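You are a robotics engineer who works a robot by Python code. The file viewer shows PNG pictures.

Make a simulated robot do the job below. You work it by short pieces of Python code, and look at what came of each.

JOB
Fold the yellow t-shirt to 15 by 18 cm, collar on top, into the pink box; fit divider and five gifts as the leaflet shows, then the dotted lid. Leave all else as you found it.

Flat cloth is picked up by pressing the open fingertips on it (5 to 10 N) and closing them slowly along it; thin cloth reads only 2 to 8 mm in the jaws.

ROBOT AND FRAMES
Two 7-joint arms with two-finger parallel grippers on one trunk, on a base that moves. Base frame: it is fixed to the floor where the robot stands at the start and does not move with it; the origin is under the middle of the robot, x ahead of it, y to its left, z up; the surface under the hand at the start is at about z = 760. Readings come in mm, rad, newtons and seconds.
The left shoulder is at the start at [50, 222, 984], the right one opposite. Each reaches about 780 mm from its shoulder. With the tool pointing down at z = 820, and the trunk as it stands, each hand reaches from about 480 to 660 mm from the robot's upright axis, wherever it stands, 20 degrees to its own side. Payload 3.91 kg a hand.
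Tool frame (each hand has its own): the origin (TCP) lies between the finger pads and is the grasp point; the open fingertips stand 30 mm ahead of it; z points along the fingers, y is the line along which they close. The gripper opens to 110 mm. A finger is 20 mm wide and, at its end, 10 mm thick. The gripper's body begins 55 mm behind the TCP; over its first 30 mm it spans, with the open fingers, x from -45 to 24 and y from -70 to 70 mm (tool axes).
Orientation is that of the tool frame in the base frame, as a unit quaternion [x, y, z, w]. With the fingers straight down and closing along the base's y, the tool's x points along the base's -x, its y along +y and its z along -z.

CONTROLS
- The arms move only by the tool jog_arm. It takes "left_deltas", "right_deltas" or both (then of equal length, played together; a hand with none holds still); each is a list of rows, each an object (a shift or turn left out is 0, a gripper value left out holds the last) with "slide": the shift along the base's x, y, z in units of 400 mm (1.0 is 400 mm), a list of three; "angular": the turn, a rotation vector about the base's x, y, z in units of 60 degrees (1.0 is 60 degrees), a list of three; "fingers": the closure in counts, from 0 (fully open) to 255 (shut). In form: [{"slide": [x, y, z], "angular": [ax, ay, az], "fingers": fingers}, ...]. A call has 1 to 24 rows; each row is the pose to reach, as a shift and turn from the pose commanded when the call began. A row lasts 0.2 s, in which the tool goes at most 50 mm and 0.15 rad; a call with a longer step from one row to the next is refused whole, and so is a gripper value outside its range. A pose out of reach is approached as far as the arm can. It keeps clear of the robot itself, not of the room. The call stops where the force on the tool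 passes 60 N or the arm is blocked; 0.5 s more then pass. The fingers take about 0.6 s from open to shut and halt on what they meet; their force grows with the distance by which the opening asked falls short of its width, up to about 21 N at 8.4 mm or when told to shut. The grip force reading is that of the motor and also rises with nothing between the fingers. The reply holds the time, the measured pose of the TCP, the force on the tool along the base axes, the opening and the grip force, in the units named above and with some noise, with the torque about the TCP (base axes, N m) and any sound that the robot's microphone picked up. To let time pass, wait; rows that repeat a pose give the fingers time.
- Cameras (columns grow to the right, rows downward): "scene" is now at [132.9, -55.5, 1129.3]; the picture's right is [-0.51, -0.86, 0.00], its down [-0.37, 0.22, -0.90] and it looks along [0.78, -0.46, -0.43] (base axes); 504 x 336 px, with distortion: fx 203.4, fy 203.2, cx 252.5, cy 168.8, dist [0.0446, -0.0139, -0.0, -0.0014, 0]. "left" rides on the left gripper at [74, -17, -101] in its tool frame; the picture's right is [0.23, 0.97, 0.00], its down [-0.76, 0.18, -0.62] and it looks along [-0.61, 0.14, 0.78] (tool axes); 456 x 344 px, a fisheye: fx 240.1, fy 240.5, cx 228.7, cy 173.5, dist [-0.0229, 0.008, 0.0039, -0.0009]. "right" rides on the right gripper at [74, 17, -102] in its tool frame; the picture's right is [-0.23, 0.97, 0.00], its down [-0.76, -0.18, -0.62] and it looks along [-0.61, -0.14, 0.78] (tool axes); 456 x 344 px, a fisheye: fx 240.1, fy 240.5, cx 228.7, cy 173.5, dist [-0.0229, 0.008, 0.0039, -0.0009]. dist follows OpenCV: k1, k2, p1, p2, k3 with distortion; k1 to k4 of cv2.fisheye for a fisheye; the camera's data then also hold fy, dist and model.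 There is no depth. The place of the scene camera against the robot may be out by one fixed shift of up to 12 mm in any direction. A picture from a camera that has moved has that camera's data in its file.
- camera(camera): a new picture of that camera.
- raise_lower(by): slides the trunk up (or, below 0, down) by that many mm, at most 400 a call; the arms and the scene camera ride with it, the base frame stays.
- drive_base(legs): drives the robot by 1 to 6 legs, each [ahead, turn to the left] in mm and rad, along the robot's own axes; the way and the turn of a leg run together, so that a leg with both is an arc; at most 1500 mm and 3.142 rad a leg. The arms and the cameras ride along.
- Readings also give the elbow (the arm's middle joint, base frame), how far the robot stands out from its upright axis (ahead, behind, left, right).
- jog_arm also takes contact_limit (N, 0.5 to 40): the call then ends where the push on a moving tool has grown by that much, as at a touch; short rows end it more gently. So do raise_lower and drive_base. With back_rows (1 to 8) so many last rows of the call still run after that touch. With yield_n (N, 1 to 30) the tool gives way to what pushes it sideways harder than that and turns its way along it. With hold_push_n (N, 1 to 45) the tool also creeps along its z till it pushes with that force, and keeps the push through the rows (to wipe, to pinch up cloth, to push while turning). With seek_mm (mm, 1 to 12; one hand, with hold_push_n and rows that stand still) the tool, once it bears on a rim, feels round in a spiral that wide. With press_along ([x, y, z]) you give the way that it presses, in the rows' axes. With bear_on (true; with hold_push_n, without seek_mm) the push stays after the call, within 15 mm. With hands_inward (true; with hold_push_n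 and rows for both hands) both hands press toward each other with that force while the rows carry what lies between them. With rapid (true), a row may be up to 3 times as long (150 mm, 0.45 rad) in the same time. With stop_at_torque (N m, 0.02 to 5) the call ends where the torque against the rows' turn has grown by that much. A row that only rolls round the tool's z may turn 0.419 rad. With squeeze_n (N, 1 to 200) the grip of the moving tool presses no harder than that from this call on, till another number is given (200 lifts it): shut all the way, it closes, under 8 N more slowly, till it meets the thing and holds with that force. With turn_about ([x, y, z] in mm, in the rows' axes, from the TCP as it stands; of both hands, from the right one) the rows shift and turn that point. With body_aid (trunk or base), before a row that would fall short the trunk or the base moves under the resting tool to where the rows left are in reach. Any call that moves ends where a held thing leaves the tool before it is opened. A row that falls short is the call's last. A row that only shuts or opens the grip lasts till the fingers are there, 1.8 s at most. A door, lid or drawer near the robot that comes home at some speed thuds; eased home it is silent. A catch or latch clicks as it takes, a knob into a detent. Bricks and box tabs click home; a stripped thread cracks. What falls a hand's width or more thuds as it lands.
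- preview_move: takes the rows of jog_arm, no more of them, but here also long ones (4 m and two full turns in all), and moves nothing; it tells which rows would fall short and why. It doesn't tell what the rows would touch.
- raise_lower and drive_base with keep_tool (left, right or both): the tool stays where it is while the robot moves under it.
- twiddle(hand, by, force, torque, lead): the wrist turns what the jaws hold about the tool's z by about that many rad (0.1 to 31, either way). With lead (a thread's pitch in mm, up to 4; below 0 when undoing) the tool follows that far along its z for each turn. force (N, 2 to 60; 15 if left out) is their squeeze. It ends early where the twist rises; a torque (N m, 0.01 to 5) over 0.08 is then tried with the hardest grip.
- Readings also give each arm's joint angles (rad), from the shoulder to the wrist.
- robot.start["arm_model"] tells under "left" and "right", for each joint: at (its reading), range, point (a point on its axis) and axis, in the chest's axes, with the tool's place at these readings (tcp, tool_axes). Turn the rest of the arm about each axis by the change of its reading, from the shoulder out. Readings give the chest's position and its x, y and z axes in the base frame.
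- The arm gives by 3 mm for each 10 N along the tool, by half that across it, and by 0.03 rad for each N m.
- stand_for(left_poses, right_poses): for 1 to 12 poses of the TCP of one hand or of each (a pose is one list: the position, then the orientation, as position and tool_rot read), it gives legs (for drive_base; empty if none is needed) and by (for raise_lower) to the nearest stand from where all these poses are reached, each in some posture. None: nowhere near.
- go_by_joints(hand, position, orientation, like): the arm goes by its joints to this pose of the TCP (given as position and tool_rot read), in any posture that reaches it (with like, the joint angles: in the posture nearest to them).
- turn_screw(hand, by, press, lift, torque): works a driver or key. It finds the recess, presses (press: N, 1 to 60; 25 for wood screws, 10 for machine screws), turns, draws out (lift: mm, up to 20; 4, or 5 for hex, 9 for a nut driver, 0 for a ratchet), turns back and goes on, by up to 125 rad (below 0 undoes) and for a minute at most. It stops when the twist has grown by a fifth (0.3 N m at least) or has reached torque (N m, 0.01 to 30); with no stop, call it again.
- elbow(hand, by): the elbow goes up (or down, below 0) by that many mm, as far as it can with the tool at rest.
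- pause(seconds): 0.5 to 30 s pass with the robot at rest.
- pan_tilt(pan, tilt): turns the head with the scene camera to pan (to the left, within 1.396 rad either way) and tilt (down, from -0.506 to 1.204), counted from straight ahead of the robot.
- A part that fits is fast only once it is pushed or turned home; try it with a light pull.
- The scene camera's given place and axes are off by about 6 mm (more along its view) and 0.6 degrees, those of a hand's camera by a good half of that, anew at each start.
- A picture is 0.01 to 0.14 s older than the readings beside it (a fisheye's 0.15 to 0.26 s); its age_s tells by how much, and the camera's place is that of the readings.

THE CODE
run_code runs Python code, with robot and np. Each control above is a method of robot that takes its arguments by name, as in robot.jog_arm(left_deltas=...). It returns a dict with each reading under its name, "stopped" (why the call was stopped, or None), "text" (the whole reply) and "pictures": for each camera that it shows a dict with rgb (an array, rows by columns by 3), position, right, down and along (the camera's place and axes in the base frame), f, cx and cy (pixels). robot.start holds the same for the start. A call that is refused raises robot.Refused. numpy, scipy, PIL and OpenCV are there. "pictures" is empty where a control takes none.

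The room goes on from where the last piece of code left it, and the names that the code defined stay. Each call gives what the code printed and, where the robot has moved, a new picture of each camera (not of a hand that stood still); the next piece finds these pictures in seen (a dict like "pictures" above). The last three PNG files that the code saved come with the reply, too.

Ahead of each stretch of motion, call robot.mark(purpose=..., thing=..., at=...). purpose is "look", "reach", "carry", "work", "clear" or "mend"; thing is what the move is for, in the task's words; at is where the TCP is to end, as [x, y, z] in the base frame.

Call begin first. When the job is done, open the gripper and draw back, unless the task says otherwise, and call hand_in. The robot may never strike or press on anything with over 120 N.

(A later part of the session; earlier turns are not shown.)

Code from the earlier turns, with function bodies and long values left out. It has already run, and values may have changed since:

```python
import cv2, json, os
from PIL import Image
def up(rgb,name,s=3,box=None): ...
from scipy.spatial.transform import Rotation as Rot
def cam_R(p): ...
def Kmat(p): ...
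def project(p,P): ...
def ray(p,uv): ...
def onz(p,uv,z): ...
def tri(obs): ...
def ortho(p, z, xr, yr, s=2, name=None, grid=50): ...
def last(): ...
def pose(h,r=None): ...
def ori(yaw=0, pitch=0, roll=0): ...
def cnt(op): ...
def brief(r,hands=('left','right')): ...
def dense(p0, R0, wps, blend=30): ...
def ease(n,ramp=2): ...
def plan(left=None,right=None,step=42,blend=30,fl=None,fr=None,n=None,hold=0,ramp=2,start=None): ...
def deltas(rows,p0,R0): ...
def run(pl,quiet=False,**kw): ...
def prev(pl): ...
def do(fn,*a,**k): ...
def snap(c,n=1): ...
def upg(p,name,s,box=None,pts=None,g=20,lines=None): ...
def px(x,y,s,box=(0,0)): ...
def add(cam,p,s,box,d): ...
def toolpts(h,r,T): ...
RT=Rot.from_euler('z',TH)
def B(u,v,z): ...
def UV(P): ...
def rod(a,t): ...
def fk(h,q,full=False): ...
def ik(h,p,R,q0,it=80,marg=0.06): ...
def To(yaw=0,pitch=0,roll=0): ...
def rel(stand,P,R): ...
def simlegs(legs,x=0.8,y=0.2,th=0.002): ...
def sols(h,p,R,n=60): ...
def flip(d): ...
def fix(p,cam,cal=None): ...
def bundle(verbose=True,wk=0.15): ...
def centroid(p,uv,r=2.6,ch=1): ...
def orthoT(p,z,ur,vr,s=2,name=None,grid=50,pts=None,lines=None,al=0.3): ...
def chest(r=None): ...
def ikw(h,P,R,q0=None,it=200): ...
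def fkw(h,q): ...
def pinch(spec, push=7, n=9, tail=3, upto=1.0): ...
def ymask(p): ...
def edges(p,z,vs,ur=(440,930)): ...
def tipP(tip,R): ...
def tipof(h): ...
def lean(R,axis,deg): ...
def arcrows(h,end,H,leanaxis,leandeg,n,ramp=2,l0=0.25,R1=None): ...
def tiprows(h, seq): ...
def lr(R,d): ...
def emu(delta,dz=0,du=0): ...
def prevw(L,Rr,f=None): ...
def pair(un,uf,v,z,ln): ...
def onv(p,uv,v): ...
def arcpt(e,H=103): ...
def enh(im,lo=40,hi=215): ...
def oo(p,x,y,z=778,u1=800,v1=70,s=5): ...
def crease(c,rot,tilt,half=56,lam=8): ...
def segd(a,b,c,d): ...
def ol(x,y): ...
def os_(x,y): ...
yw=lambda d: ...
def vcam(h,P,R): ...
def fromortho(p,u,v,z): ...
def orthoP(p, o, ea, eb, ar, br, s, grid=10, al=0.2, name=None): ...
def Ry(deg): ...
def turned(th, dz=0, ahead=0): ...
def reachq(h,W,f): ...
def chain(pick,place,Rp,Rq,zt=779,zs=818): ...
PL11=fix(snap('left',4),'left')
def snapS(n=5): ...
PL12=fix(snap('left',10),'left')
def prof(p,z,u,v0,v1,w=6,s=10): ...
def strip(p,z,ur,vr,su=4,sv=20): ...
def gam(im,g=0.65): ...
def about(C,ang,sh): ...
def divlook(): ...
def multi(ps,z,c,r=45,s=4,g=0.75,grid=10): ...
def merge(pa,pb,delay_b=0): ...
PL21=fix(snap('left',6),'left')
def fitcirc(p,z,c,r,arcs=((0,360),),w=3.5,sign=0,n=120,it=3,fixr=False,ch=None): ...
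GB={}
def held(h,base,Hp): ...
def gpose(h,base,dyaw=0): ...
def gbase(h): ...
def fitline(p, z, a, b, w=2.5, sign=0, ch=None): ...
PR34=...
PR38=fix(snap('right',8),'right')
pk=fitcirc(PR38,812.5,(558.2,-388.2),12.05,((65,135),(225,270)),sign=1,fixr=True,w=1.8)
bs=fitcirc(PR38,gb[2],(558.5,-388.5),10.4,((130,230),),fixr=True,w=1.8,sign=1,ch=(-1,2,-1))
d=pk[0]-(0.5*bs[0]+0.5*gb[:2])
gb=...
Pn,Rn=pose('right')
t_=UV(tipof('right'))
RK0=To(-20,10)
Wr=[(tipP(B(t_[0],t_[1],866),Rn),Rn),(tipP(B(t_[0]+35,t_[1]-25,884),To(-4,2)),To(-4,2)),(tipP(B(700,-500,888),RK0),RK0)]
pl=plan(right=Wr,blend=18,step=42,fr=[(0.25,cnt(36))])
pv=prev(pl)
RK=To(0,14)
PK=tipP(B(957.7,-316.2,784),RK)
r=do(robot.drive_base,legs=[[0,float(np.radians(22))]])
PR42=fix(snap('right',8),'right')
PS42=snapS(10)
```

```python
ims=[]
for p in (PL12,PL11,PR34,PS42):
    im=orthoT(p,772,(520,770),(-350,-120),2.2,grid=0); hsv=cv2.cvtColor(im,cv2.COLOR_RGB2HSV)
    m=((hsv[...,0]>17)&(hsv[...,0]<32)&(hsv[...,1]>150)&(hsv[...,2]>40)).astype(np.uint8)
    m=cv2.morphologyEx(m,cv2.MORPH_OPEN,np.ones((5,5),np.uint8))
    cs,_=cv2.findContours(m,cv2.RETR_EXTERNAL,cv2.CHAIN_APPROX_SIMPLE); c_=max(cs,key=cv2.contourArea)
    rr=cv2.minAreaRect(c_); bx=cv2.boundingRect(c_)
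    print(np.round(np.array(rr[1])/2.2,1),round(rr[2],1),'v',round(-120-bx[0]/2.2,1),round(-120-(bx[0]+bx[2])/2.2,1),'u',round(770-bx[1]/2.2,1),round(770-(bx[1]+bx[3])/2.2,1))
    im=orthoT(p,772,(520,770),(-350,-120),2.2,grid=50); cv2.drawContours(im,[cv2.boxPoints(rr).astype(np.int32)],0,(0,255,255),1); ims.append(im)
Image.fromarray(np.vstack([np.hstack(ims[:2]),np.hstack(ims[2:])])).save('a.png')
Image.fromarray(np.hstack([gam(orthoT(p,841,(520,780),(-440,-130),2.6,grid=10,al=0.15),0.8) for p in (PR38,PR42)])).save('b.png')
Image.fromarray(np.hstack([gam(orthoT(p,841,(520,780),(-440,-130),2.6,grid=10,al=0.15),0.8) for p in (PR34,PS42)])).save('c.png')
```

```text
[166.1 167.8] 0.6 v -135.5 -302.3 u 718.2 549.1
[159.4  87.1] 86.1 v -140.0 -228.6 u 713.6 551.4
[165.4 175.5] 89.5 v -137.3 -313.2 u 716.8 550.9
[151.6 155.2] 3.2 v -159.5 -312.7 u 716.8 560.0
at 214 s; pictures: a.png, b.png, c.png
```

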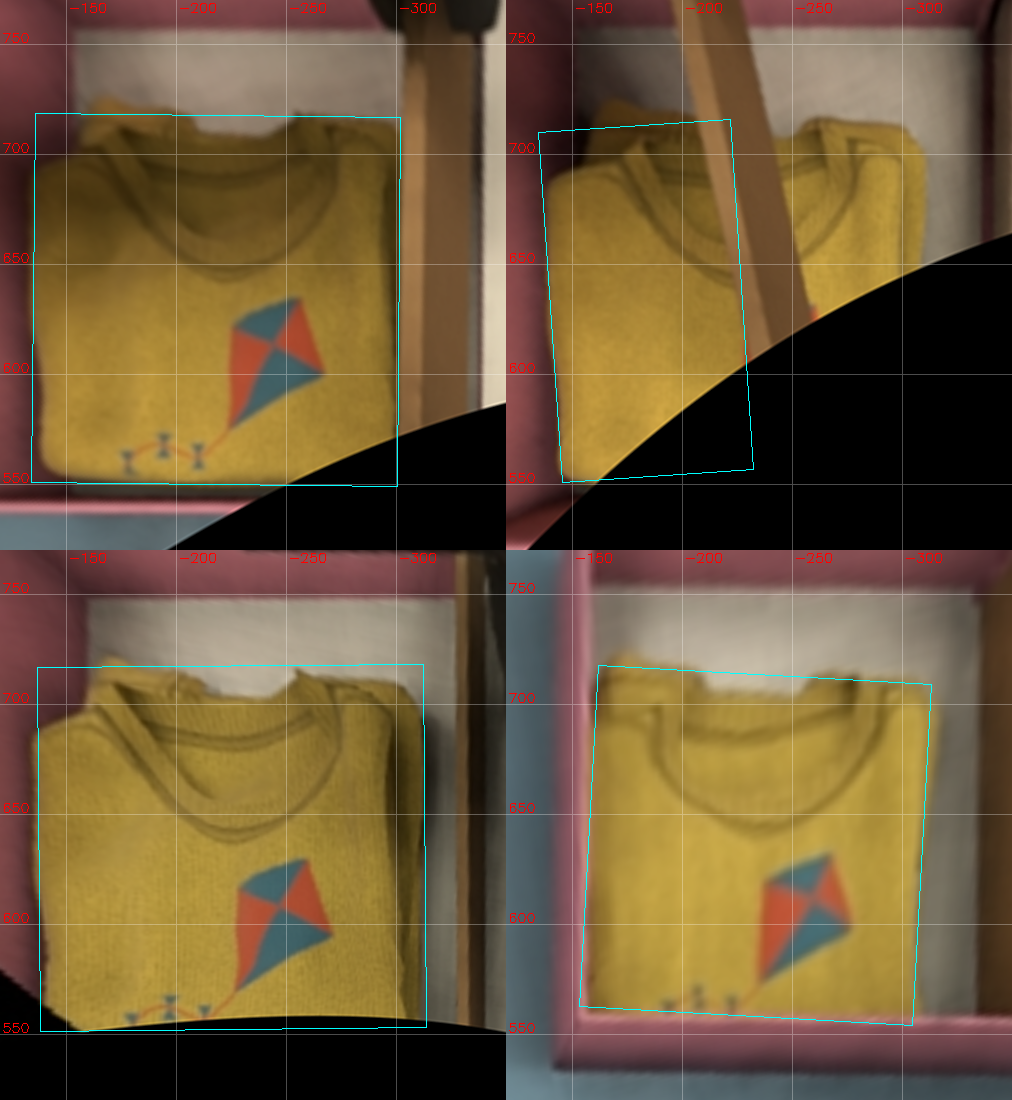

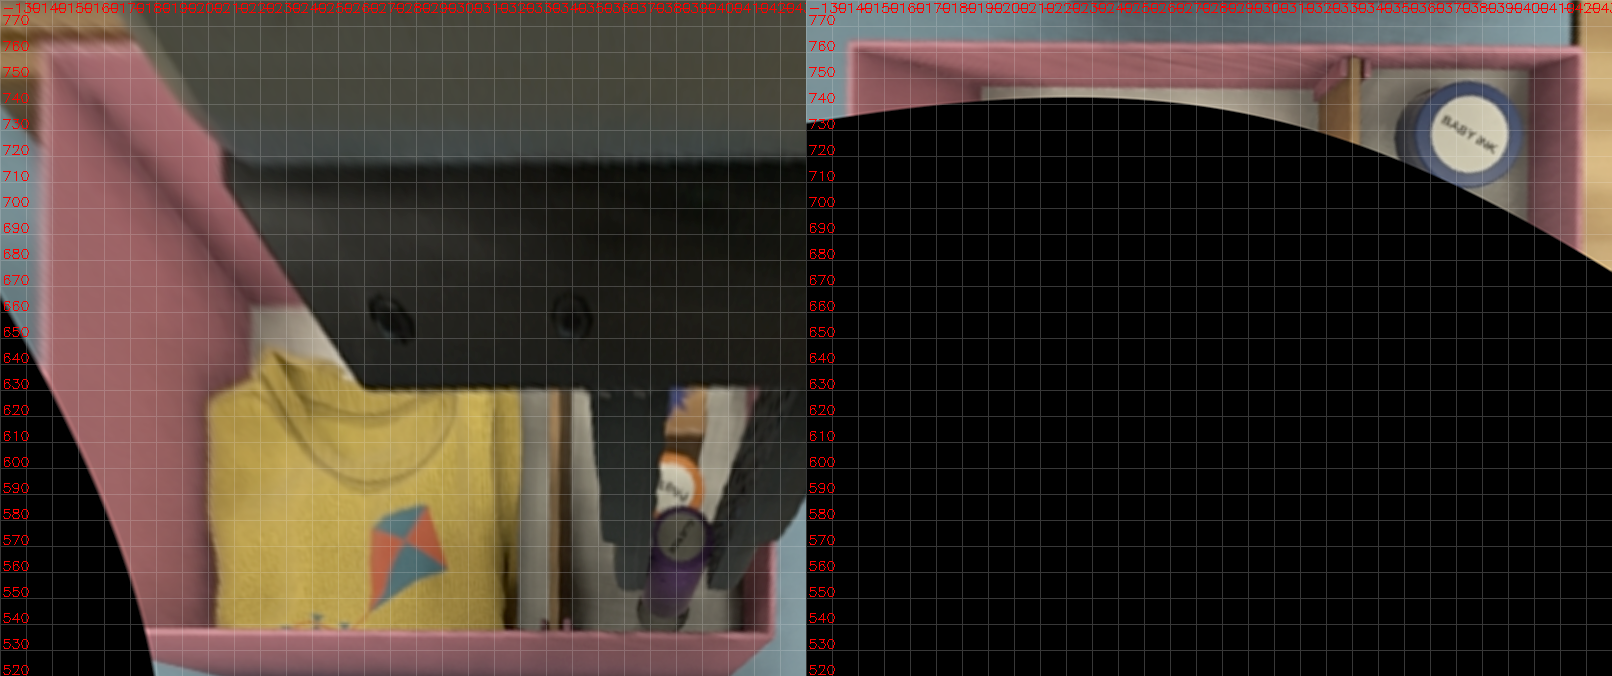

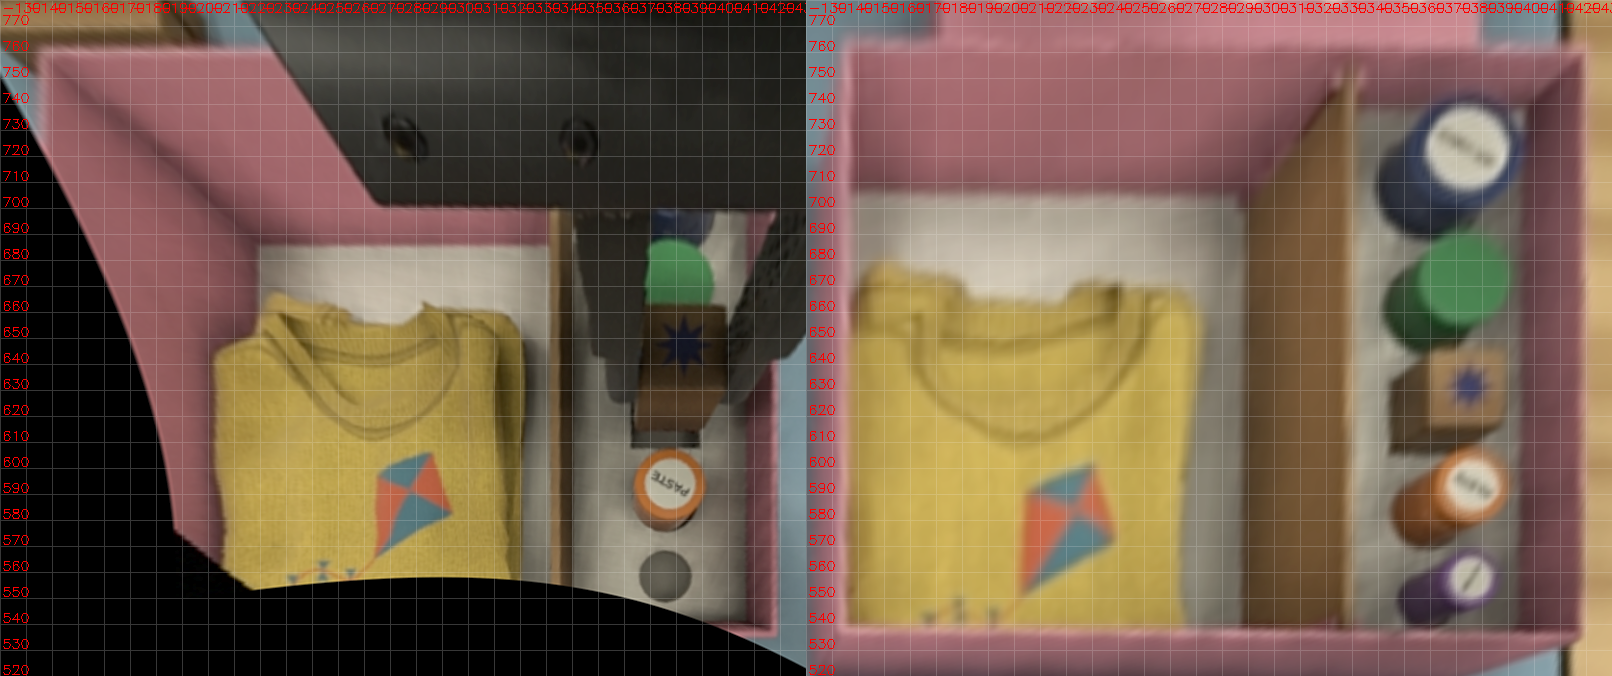

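```python
def edges(p,z,segs,**k): return [fitline(p,z,a,b,**k) for a,b in segs]
print('lid near/left/right',edges(PR42,779.5,(((809.7,-420),(809.7,-215)),((820,-199.3),(1020,-199.7)),((820,-434),(925,-434.3))),w=2))
print('box far/left/right',edges(PR42,841,(((762.4,-410),(764,-160)),((740,-146),(760,-146)),((690,-428.6),(755,-428.6))),w=2,sign=0))
ax=RK.apply([0,0,1]); PK=tipP(B(958,-317.2,784),RK)
Wr=[(tipP(B(915,-317,862),RK),RK),(PK-ax*38,RK),(PK,RK)]
pl=plan(right=Wr,blend=22,step=38,fr=[(0,cnt(34)),(0.8,cnt(28))]); pl['right']+=[(PK,RK,255)]
pv=prev(pl); print([UV(a+Ra.apply([0,0,30])).round(0).tolist() for a,Ra,_ in pl['right']])
if 'every row' in pv['text']:
    r=run(pl); print(UV(tipof('right')),r['right_mean force'] if 'right_mean force' in r else '')
    PR43=fix(snap('right',8),'right'); H43=pose('right')
    orthoT(PR43,779.5,(820,1130),(-460,-170),3.2,'a.png',grid=20,al=0.2); upg(PR43,'b.png',2.2)
```

```text
lid near/left/right [(array([ 810. , -317.5]), 89.8, 0.05), (array([ 920.  , -199.33]), -0.07, 0.1), (array([ 872.5 , -433.96]), -0.3, 0.07)]
box far/left/right [(array([ 763.24, -285.  ]), 89.51, 0.1), (array([ 750.  , -145.53]), 0.41, 0.12), (array([ 722.5 , -427.29]), -0.22, 0.03)]
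9 rows; every row is in reach
[[826.0, -315.0, 885.0], [847.0, -316.0, 879.0], [878.0, -316.0, 871.0], [910.0, -317.0, 863.0], [932.0, -317.0, 841.0], [950.0, -317.0, 815.0], [955.0, -317.0, 794.0], [958.0, -317.0, 784.0], [958.0, -317.0, 784.0]]
t 216.9 stopped: None
right [856.6, -520.2, 813.2] z [0.236, -0.055, -0.97] y [0.222, 0.975, -0.001] F [-0.2, 1.5, 0.4] op 0.0 g 16.7 q [1.192, 0.478, -1.358, 0.73, 1.216, -1.122, 0.431] el [533.0, -539.0, 1067.0]
  | right joints allow a turn about the tool's z of: [2.618, -3.316]
base [257.4, -173.1, -0.073] chest [253.3, -175.5, 1163.7]
[ 958.1  -316.69  784.09]
at 217 s; pictures: scene, right, a.png, b.png
```

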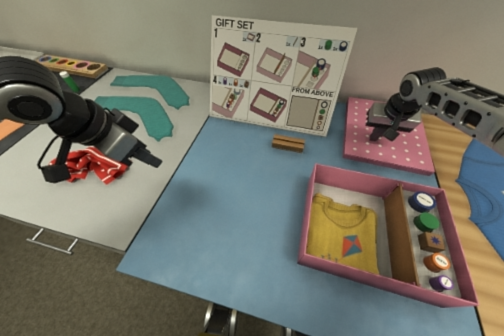

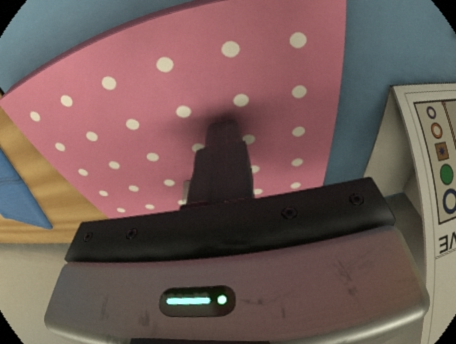

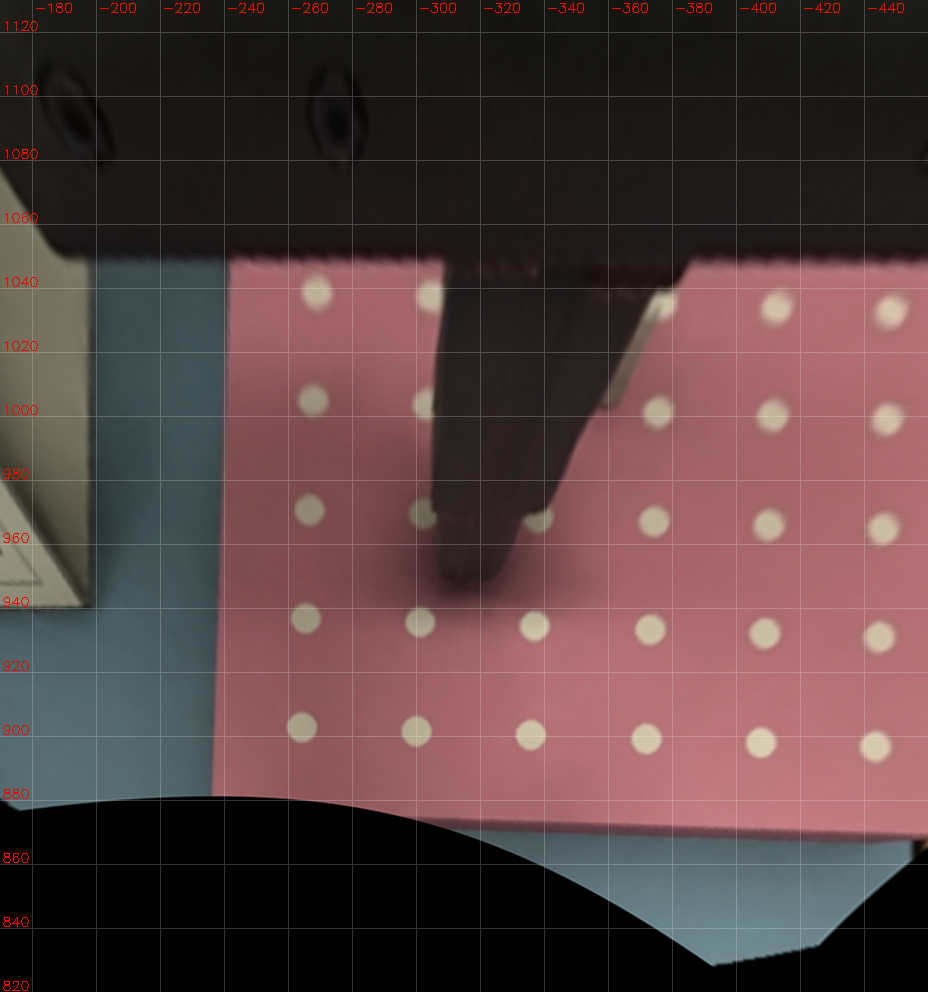

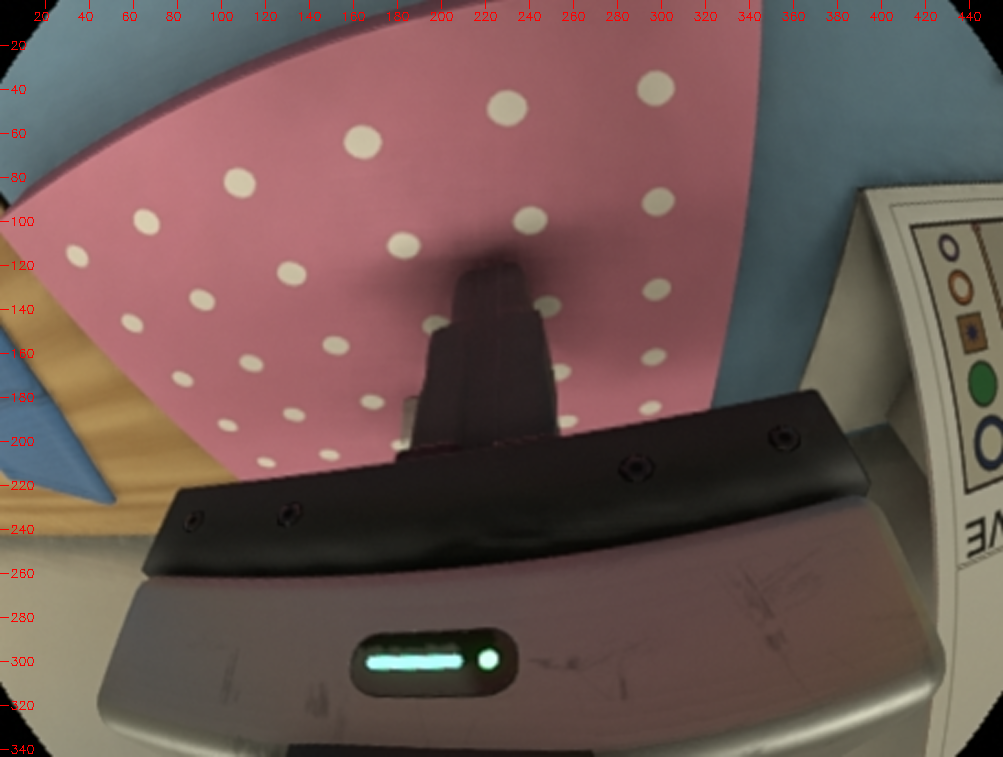

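```python
print(last()['text'])
PR43=fix(snap('right',8),'right'); PS43=snapS(8)
def dots(p,z,guess):
    return np.array([fitcirc(p,z,g,4.7,sign=-1,w=3,ch=(0,1,1),n=48)[0] for g in guess])
def rigid(A,Bp):
    ca,cb=A.mean(0),Bp.mean(0); a_,b_=A-ca,Bp-cb
    th=np.arctan2((a_[:,0]*b_[:,1]-a_[:,1]*b_[:,0]).sum(),(a_*b_).sum()); M=np.array([[np.cos(th),-np.sin(th)],[np.sin(th),np.cos(th)]])
    return np.degrees(th),cb-M@ca,np.abs(a_@M.T-b_).max(),np.sqrt((b_**2).sum()/(a_**2).sum())
def model(idx): return np.array([((i-3.5)*34.03,(2.5-j)*35.9) for i,j in idx])
def lidfit(p,z,c,yaw,idx):
    M=Rot.from_euler('z',yaw,degrees=True).as_matrix()[:2,:2]; A=model(idx)
    D=dots(p,z,A@M.T+np.array(c)); return rigid(A,D)
i1=[(i,j) for i in (0,1) for j in range(6)]+[(2,0),(3,0),(4,0),(2,3),(3,3),(4,3),(2,5)]
print('before',lidfit(PR42,779.5,(956.2,-316.6),-0.15,i1))
i2=[(i,j) for i in (0,1) for j in range(6)]+[(i,j) for i in (2,3) for j in (0,3,4,5)]
print('now',lidfit(PR43,779.5,(1018.8,-357.9),-1.9,i2))
Image.fromarray(np.hstack([orthoT(p,779.5,(780,1260),(-540,-160),1.8,grid=50) for p in (PS42,PS43)])).save('a.png')
for pit in (22,26,30):
    R_=To(-1.9,pit); Rq=To(90,pit)
    print(pit,reachq('right',[(tipP(B(1005,-358,815),R_),R_),(tipP(B(1023,-358.6,786),R_),R_),(tipP(B(1010,-358,830),R_),R_),(tipP(B(950,-350,895),R_),R_),(tipP(B(650,-287,895),Rq),Rq),(tipP(B(650,-287,845),Rq),Rq)],lambda P,R:(P,R)))
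```

```text
time_s: 216.9
left_position: [654.6, 75.1, 933.4]
left_tool_rot: [0.3, 0.937, -0.054, 0.17]
left_ft_force: [0.3, -1.8, -0.5]
left_torque: [0.25, 0.02, 0.11]
left_opening: 32.8
left_grasp_force: 0.0
left_joint angles: [1.824, 1.382, -2.047, 2.227, 1.347, -1.021, 0.346]
left_elbow: [414.0, 325.0, 1173.0]
right_position: [856.6, -520.2, 813.2]
right_tool_rot: [0.111, 0.986, -0.014, 0.121]
right_ft_force: [-0.2, 1.5, 0.4]
right_torque: [-0.25, 0.08, 0.06]
right_opening: 0.0
right_grasp_force: 16.7
right_joint angles: [1.192, 0.478, -1.358, 0.73, 1.216, -1.122, 0.431]
right_elbow: [533.0, -539.0, 1067.0]
right joints allow a turn about the tool's z of: [2.618, -3.316]
trunk travel left (down, up): [-406.0, 77.0]
robot x, y, heading: [257.4, -173.1, -0.073]
stands out: [660.0, 290.0, 580.0, 400.0]
chest position: [253.3, -175.5, 1163.7]
chest axes: [[0.9973, -0.0734, 0.0], [0.0734, 0.9973, 0.0], [0.0, 0.0, 1.0]]
head pan, tilt: [0.119, 0.949]
before (np.float64(-0.19135671758218775), array([ 956.21, -316.99]), np.float64(0.384496423848784), np.float64(1.000394492055399))
now (np.float64(-1.938841000372935), array([1018.89, -357.96]), np.float64(0.24966179105554787), np.float64(0.9999957986189639))
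22 right hand would fall short: row 2 (row 2: the arm is stretched; short by 15.0 mm and 0.0 rad; another posture of the arm reaches the last pose; with body_aid the robot looks for a place from which the rows are in reach)
26 every row is in reach
30 every row is in reach
at 217 s; pictures: scene, a.png
```

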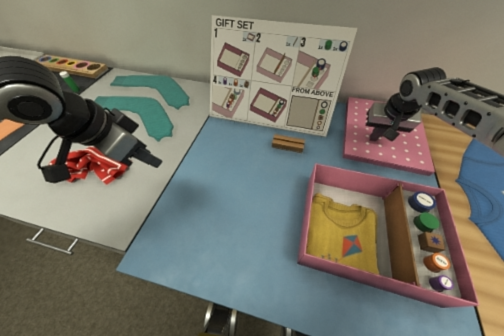

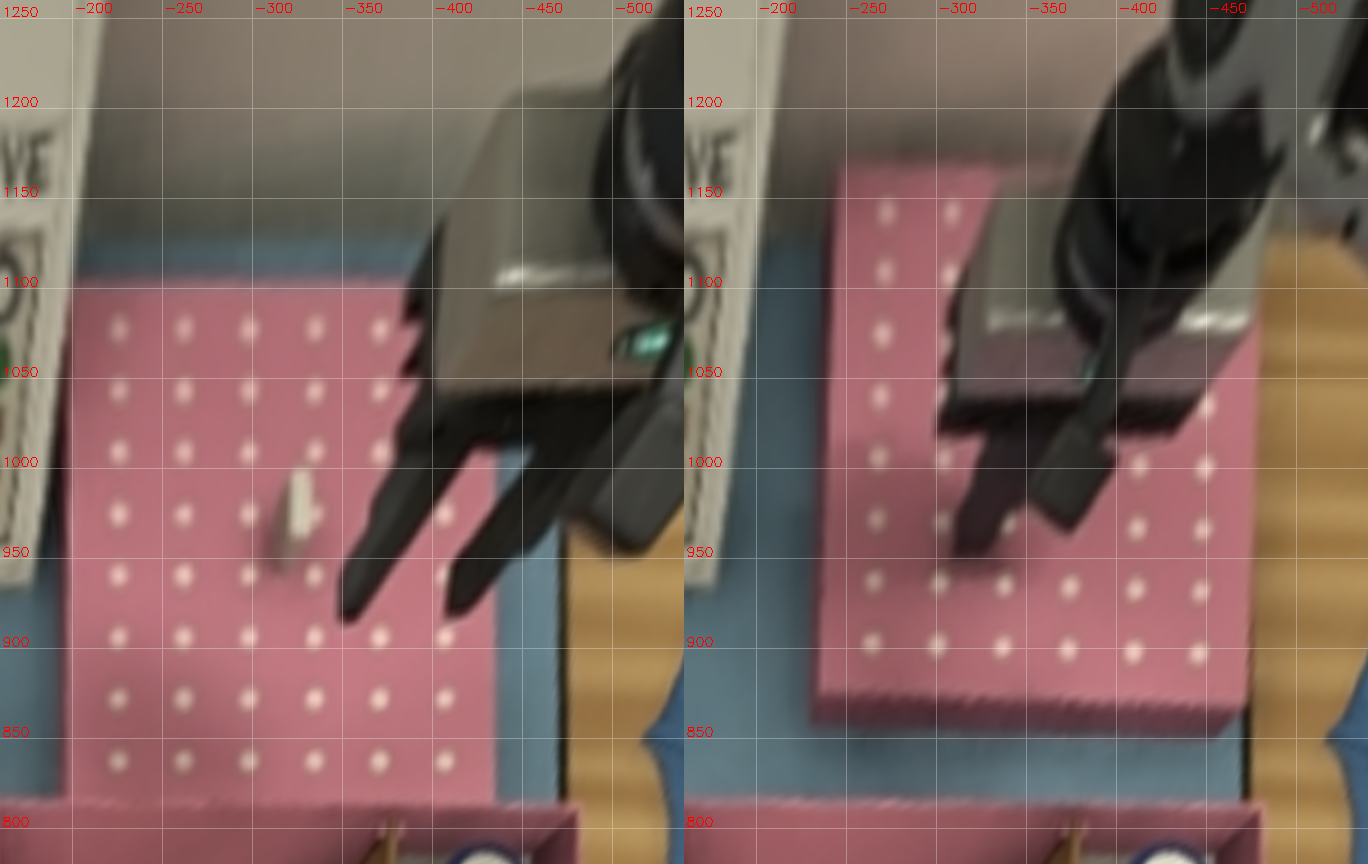

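```python
RK=To(-1.94,28); ax=RK.apply([0,0,1]); PK=tipP(B(1023,-358.2,786),RK); Rn=pose('right')[1]
Wr=[(tipP(B(962,-321,808),To(0,17)),To(0,17)),(tipP(B(992,-350,816),To(-1.5,25)),To(-1.5,25)),(PK-ax*26,RK)]
pl=plan(right=Wr,blend=14,step=30,fr=cnt(32)); pv=prev(pl); print([UV(a+Ra.apply([0,0,30])).round(0).tolist() for a,Ra,_ in pl['right']])
if 'every row' in pv['text']:
    robot.mark(purpose='mend',thing='dotted lid',at=np.round(PK,1).tolist())
    r=run(pl); print(UV(tipof('right')))
    PR44=fix(snap('right',8),'right')
    i3=[(i,j) for i in (1,2) for j in range(6)]+[(i,j) for i in (3,4) for j in (0,1,4,5)]
    print('now',lidfit(PR44,779.5,(1018.9,-358),-1.94,i3))
    Image.fromarray(np.hstack([multi((PR44,),z,(1019,-358),r=45,s=7,grid=10) for z in (779.5,798.4)])).save('a.png')
```

```text
6 rows; every row is in reach
[[959.0, -318.0, 792.0], [963.0, -322.0, 806.0], [976.0, -334.0, 812.0], [991.0, -348.0, 815.0], [1004.0, -355.0, 812.0], [1011.0, -358.0, 809.0]]
t 218.7 stopped: None
right [892.1, -570.2, 835.9] z [0.451, -0.119, -0.885] y [0.253, 0.967, -0.001] F [-0.7, 0.5, -2.4] op 32.0 g 0.1 q [1.206, 0.538, -1.367, 0.71, 1.15, -0.894, 0.442] el [526.0, -554.0, 1073.0]
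  | right joints allow a turn about the tool's z of: [2.618, -3.491]
base [257.4, -173.1, -0.073] chest [253.3, -175.6, 1163.7]
[1010.54 -357.98  809.36]
now (np.float64(-2.150728080875253), array([1019.71, -358.75]), np.float64(2.9819280273688946), np.float64(0.995522179492481))
at 219 s; pictures: scene, right, a.png
```

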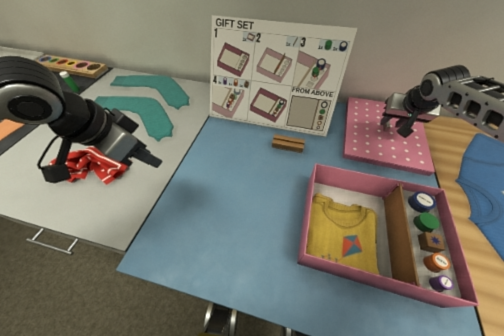

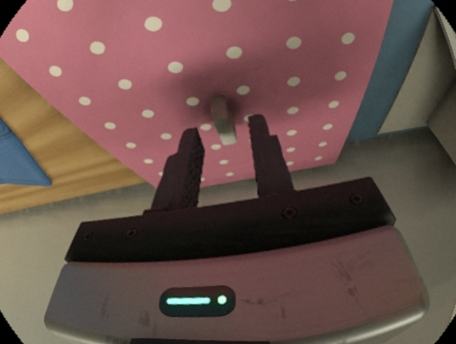

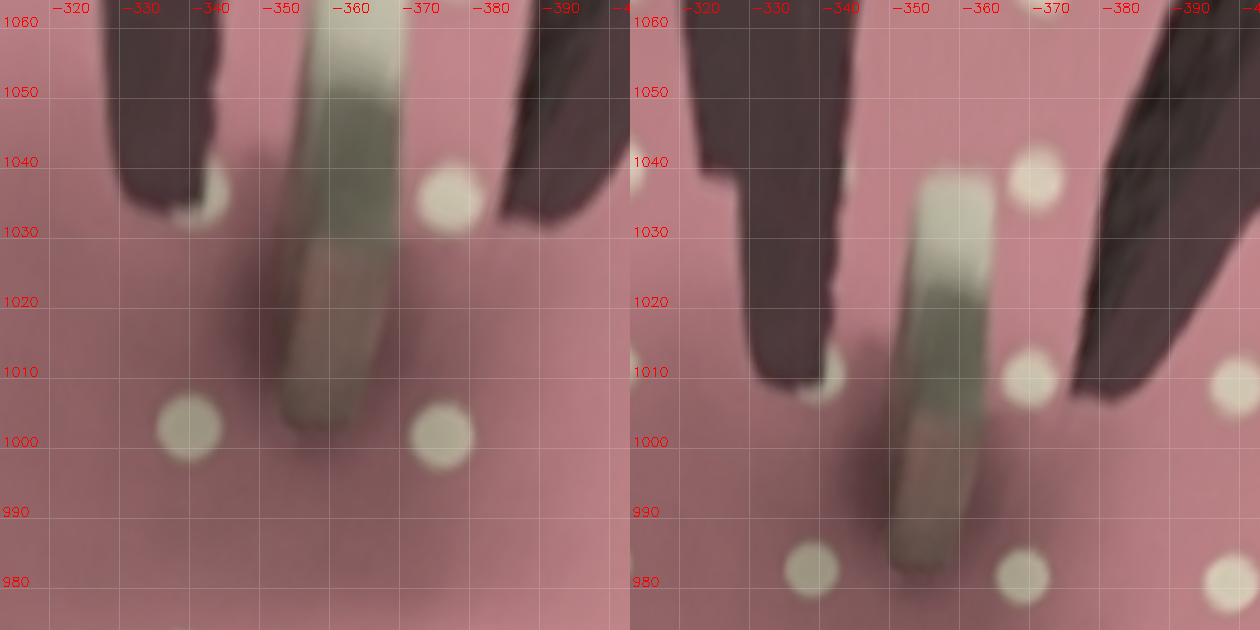

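```python
PK=tipP(B(1023,-358.5,786),RK)
rows=[(PK-ax*14,RK,cnt(28)),(PK-ax*3,RK,cnt(24)),(PK,RK,cnt(20)),(PK,RK,255)]
robot.mark(purpose='reach',thing='dotted lid',at=np.round(PK,1).tolist())
r=run({'right':rows}); print(UV(tipof('right')))
PR45=fix(snap('right',8),'right'); H45=pose('right')
i4=[(2,j) for j in range(6)]+[(3,j) for j in (0,1,4,5)]+[(i,j) for i in (4,5) for j in (0,1,4,5)]
LF=lidfit(PR45,779.5,(1019,-358.2),-1.94,i4); print(LF)
orthoT(PR45,779.5,(880,1190),(-500,-220),3.2,'a.png',grid=20,al=0.2)
```

```text
t 220.2 stopped: None
right [904.2, -573.0, 812.4] z [0.459, -0.122, -0.88] y [0.261, 0.965, 0.003] F [0.2, -1.4, 0.3] op 11.4 g 20.8 q [1.19, 0.394, -1.325, 0.426, 1.204, -0.812, 0.281] el [543.0, -516.0, 1064.0]
  | right joints allow a turn about the tool's z of: [2.793, -3.316]
base [257.4, -173.1, -0.073] chest [253.4, -175.6, 1163.7]
[1023.23 -358.06  786.  ]
(np.float64(-1.9500140919125597), array([1019.51, -357.31]), np.float64(0.6397689576035859), np.float64(0.9956125535708896))
at 220 s; pictures: scene, right, a.png
```

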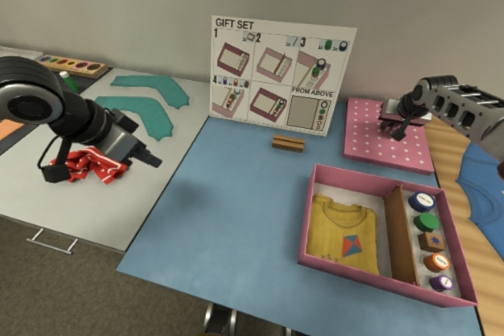

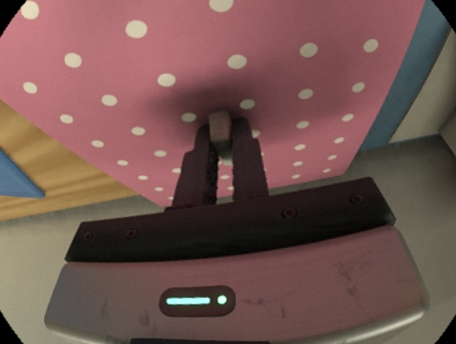

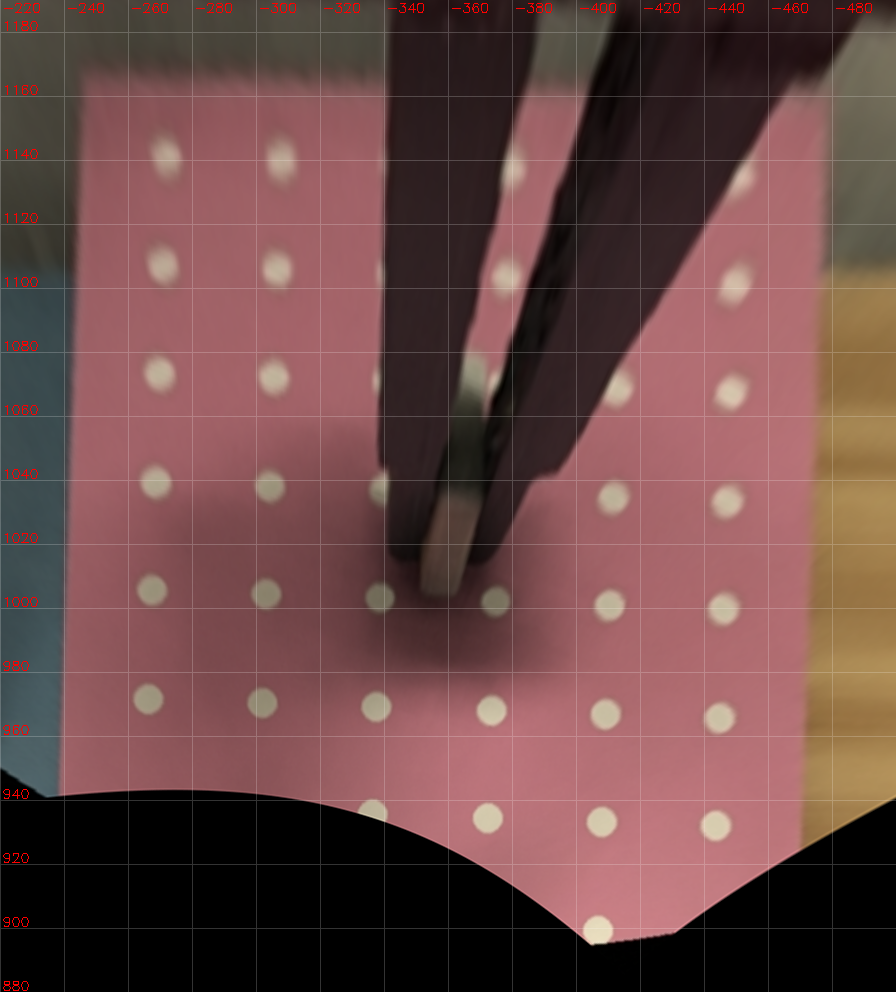

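```python
held('right',(1020.0,-357.4,760),H45); print(GB['right'][0])
DY=91.53
Wr=[gpose('right',(1014,-357.5,790)),gpose('right',(965,-355,862)),gpose('right',(850,-340,874),14),gpose('right',(735,-310,872),55),gpose('right',(653,-288,866),DY-1),gpose('right',(649.6,-286.8,851),DY)]
pl=plan(right=Wr,blend=22,step=34); pv=prev(pl)
cor=[GB['right'][0]+H45[1].inv().apply(Rot.from_euler('z',-1.95,degrees=True).apply(B(a,b,0))) for a,b in ((146.5,117.5),(146.5,-117.5),(-146.5,-117.5),(-146.5,117.5))]
for b,Rb,_ in pl['right'][::2]: print([UV(b+Rb.apply(c_)).round(0).tolist() for c_ in cor])
```

```text
[15.22  0.46 51.33]
23 rows; every row is in reach
[[1168.0, -245.0, 771.0], [1160.0, -480.0, 771.0], [867.0, -470.0, 771.0], [875.0, -235.0, 771.0]]
[[1144.0, -244.0, 819.0], [1136.0, -479.0, 819.0], [844.0, -469.0, 819.0], [852.0, -234.0, 819.0]]
[[1098.0, -236.0, 863.0], [1097.0, -471.0, 863.0], [804.0, -470.0, 863.0], [805.0, -235.0, 863.0]]
[[1014.0, -208.0, 870.0], [1046.0, -441.0, 870.0], [756.0, -481.0, 870.0], [724.0, -248.0, 870.0]]
[[940.0, -180.0, 874.0], [1010.0, -405.0, 874.0], [731.0, -492.0, 874.0], [661.0, -267.0, 874.0]]
[[876.0, -154.0, 873.0], [989.0, -360.0, 873.0], [732.0, -501.0, 873.0], [619.0, -295.0, 873.0]]
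[[808.0, -135.0, 873.0], [960.0, -315.0, 873.0], [735.0, -503.0, 873.0], [584.0, -324.0, 873.0]]
[[739.0, -123.0, 872.0], [923.0, -270.0, 872.0], [740.0, -499.0, 872.0], [556.0, -352.0, 872.0]]
[[675.0, -120.0, 870.0], [884.0, -227.0, 870.0], [750.0, -488.0, 870.0], [541.0, -380.0, 870.0]]
[[613.0, -123.0, 868.0], [839.0, -188.0, 868.0], [759.0, -469.0, 868.0], [533.0, -405.0, 868.0]]
[[554.0, -135.0, 867.0], [789.0, -153.0, 867.0], [766.0, -445.0, 867.0], [532.0, -427.0, 867.0]]
[[533.0, -139.0, 851.0], [768.0, -141.0, 851.0], [766.0, -434.0, 851.0], [531.0, -432.0, 851.0]]
at 220 s; pictures: scene
```

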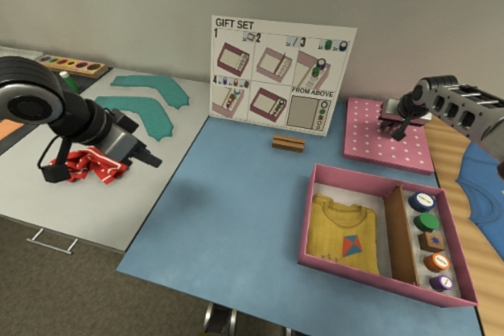

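```python
Wa=[gpose('right',(1014,-358,790)),gpose('right',(962,-364,864))]
pl=plan(right=Wa,blend=22,step=34)
robot.mark(purpose='carry',thing='dotted lid',at=np.round(gpose('right',(649.6,-286.8,824),DY)[0],1).tolist())
r=run(pl); gb=gbase('right'); print(gb)
PR46=fix(snap('right',5),'right')
def lidpose(p,c,yaw,ztop,idx):
    # full pose of the lid from its dots
    M=Rot.from_euler('z',yaw,degrees=True).as_matrix()[:2,:2]; A=model(idx)
    D=dots(p,ztop,A@M.T+np.array(c)); uv=project(p,RT.apply(np.c_[D,np.full(len(D),ztop)]))
    from scipy.optimize import least_squares
    f=lambda x_:(project(p,RT.apply(Rot.from_euler('zxy',x_[3:],degrees=True).apply(np.c_[A,np.zeros(len(A))])+x_[:3]))-uv).ravel()
    s_=least_squares(f,[c[0],c[1],ztop,yaw,0,0],loss='soft_l1',f_scale=0.2)
    return s_.x.round(2),round(float(np.median(np.abs(s_.fun))),2)
i4=[(2,j) for j in range(6)]+[(3,j) for j in (0,1,4,5)]+[(i,j) for i in (4,5) for j in (0,1,5)]+[(6,0),(6,1),(1,4),(1,5)]
print(lidpose(PR45,(1019.5,-357.3),-1.95,779.5,i4)); print(lidpose(PR46,gb[:2],-1.95,gb[2]+19.5,i4))
```

```text
t 221.8 stopped: None
right [845.8, -566.6, 916.3] z [0.458, -0.12, -0.881] y [0.261, 0.965, 0.004] F [1.0, 0.0, -2.6] op 11.4 g 21.5 q [1.297, 0.82, -1.384, 1.241, 1.098, -1.096, 0.686] el [482.0, -620.0, 1109.0]
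  | right joints allow a turn about the tool's z of: [2.443, -3.665]
base [257.4, -173.1, -0.073] chest [253.4, -175.6, 1164.2]
[ 961.53 -364.05  863.88]
(array([1020.14, -357.31,  779.07,   -1.95,   -0.05,    0.  ]), 0.09)
(array([ 961.65, -363.87,  882.94,   -2.13,    0.15,    0.06]), 0.09)
at 222 s; pictures: scene, right
```

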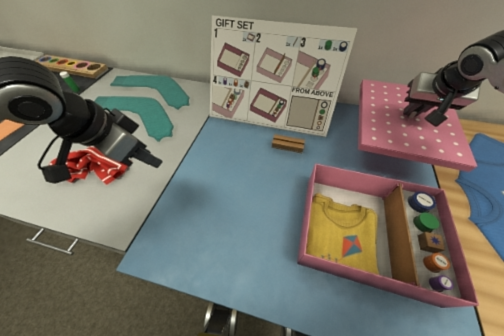

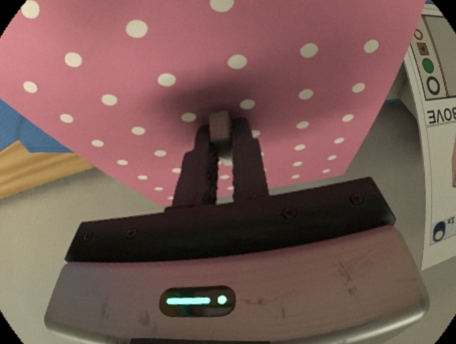

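```python
PS46=snapS(10)
DY=91.6
Wr=[gpose('right',(850,-355,874),12),gpose('right',(735,-318,872),55),gpose('right',(653,-288,866),DY-1),gpose('right',(649.6,-286.8,850),DY)]
pl=plan(right=Wr,blend=22,step=34); pv=prev(pl)
print([UV(b+Rb.apply(cor[0])).round(0).tolist() for b,Rb,_ in pl['right'][:8]])
if 'every row' in pv['text']:
    r=run(pl); gb=gbase('right'); print(gb)
    PR47=fix(snap('right',6),'right'); PS47=snapS(12)
    print(lidpose(PR47,gb[:2],89.6,gb[2]+19.2,i4))
    print(UV(PS46['position']),UV(PS47['position']))
    Image.fromarray(np.vstack([upg(p,None,4.5,box=(280,130,504,330)) for p in (PS46,PS47)])).save('a.png')
```

```text
20 rows; every row is in reach
[[1099.0, -248.0, 865.0], [1072.0, -240.0, 867.0], [1032.0, -229.0, 870.0], [992.0, -218.0, 873.0], [958.0, -204.0, 874.0], [928.0, -189.0, 874.0], [897.0, -175.0, 873.0], [866.0, -163.0, 873.0]]
t 226.2 stopped: None
right [567.9, -435.1, 902.3] z [0.11, 0.465, -0.879] y [-0.973, 0.23, 0.001] F [-1.6, -0.4, -1.2] op 11.4 g 21.2 q [1.098, 1.415, -1.424, 2.196, 1.658, -0.963, -0.75] el [325.0, -695.0, 1136.0]
  | right joints allow a turn about the tool's z of: [3.665, -2.269]
base [257.4, -173.1, -0.073] chest [253.4, -175.6, 1163.5]
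[ 650.05 -286.75  849.93]
(array([ 651.81, -286.77,  868.68,   89.69,    0.08,   -0.02]), 0.07)
[ 418.03  -77.7  1257.3 ] [ 418.12  -77.67 1256.7 ]
at 226 s; pictures: scene, right, a.png
```

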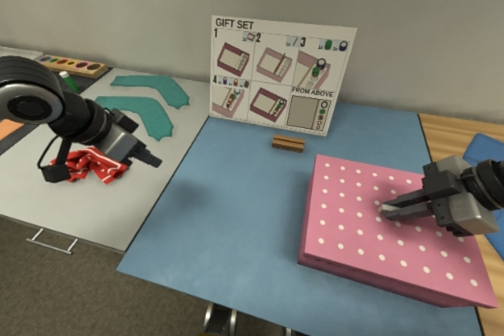

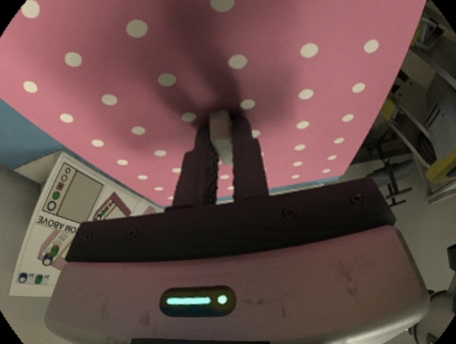

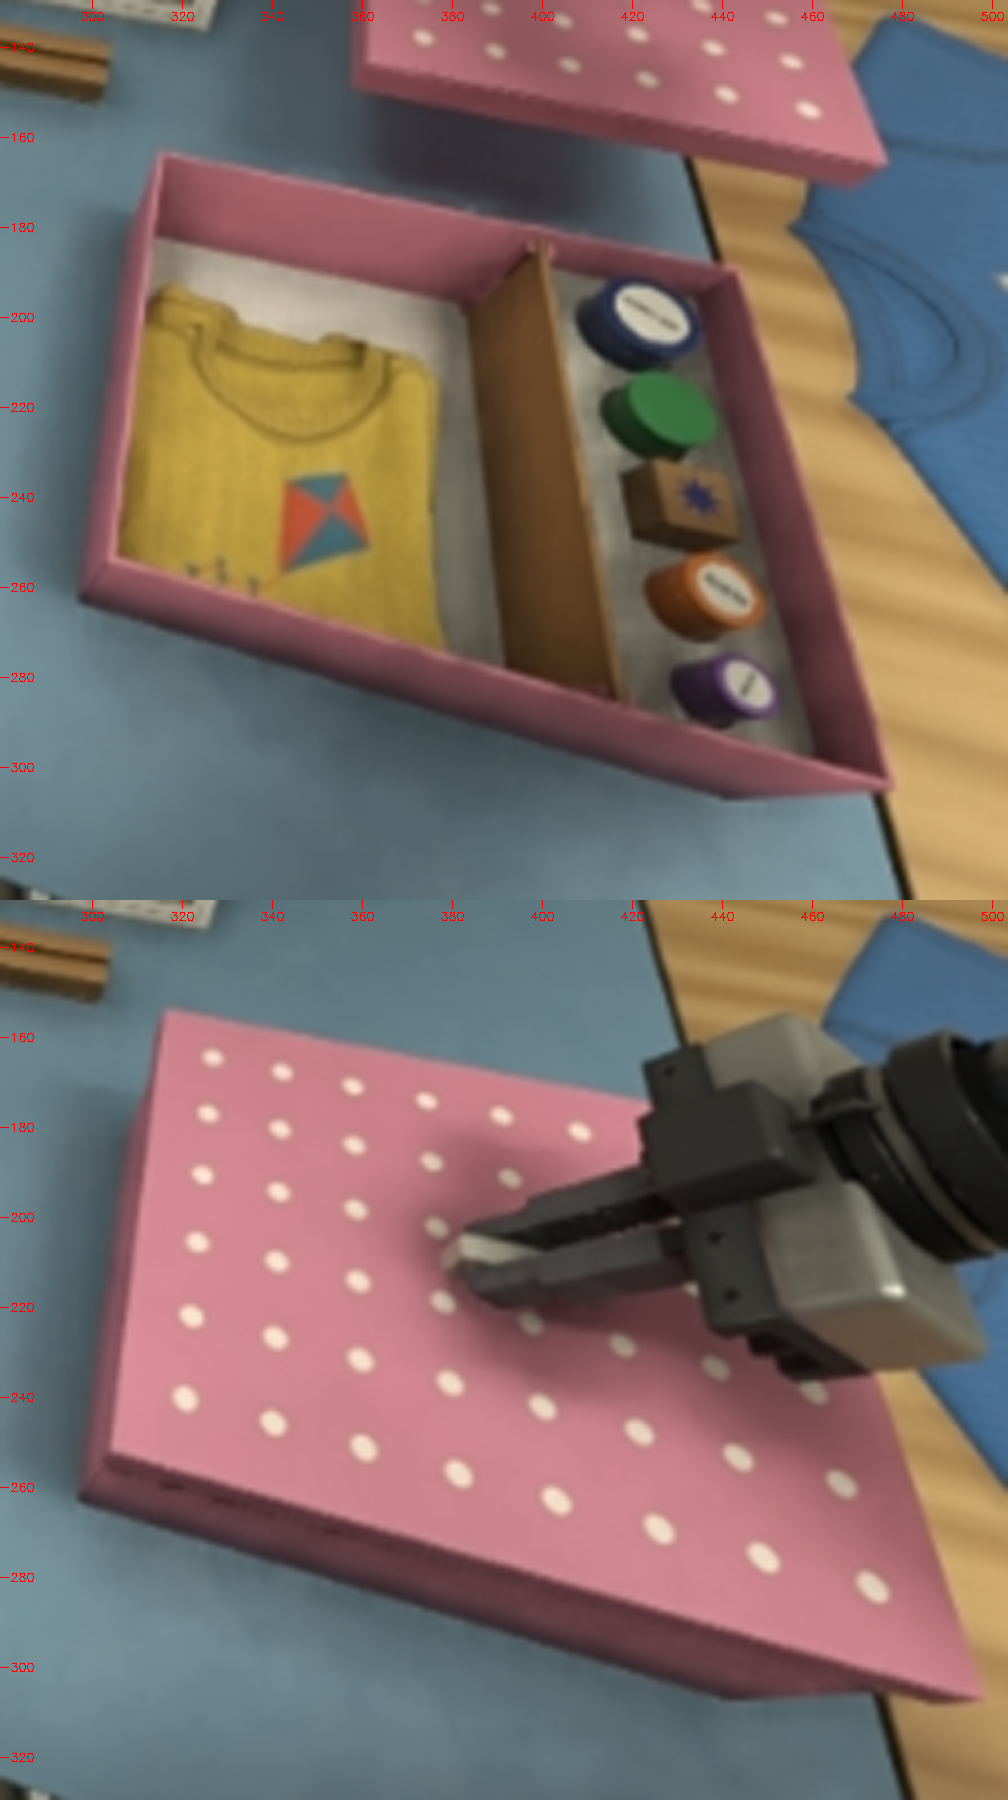

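```python
iS=[(i,0) for i in range(8)]+[(i,1) for i in range(8)]+[(i,j) for i in (5,6,7) for j in (2,3,4,5)]+[(2,5),(3,5),(4,5),(4,4)]
print('lid in scene cam',lidpose(PS47,(650.5,-287),89.6,868.7,iS))
for z in (868.7,):
    print('lid edges',edges(PS47,z,(((533,-420),(533.5,-155)),((545,-140),(755,-141)),((768,-300),(768.5,-155)),((540,-434),(600,-434.5))),w=4))
print('box rim',edges(PS46,841,(((535.5,-410),(537,-160)),((550,-145),(750,-146)),((762.5,-410),(764,-160)),((550,-428),(750,-429))),w=3.5))
print('box foot',edges(PS46,760,(((535.5,-410),(537,-160)),((550,-145),(750,-146))),w=4))
print('box foot now',edges(PS47,760,(((535.5,-410),(537,-160)),((550,-145),(640,-145.5))),w=4))
def cornerviews(p,z): 
    return np.hstack([gam(orthoT(p,z,(u_-22,u_+22),(v_-22,v_+22),8,grid=5,al=0.15),0.8) for u_,v_ in ((537,-145),(535,-428),(764,-146),(762,-429))])
Image.fromarray(np.vstack([cornerviews(PS46,841),cornerviews(PS46,760),cornerviews(PS47,868.7)])).save('a.png')
```

```text
lid in scene cam (array([ 647.97, -284.15,  874.34,   89.6 ,    0.1 ,   -0.13]), 0.05)
lid edges [(array([ 531.43, -287.5 ]), 89.59, 0.07), (array([ 650.01, -139.07]), -0.39, 0.05), (array([ 770.8 , -227.51]), 89.57, 0.1), (array([ 570.01, -433.34]), -0.48, 0.09)]
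box rim [(array([ 536.54, -285.  ]), 90.41, 0.61), (array([ 650.  , -146.01]), -0.55, 0.1), (array([ 764.89, -285.01]), 89.65, 0.57), (array([ 650.  , -427.94]), -0.04, 0.29)]
box foot [(array([ 534.4 , -284.99]), 89.45, 0.05), (array([ 650.  , -144.67]), -0.28, 0.54)]
box foot now [(array([ 534.45, -284.99]), 89.48, 0.04), (array([ 595.  , -144.87]), 0.51, 0.52)]
at 226 s; pictures: a.png
```

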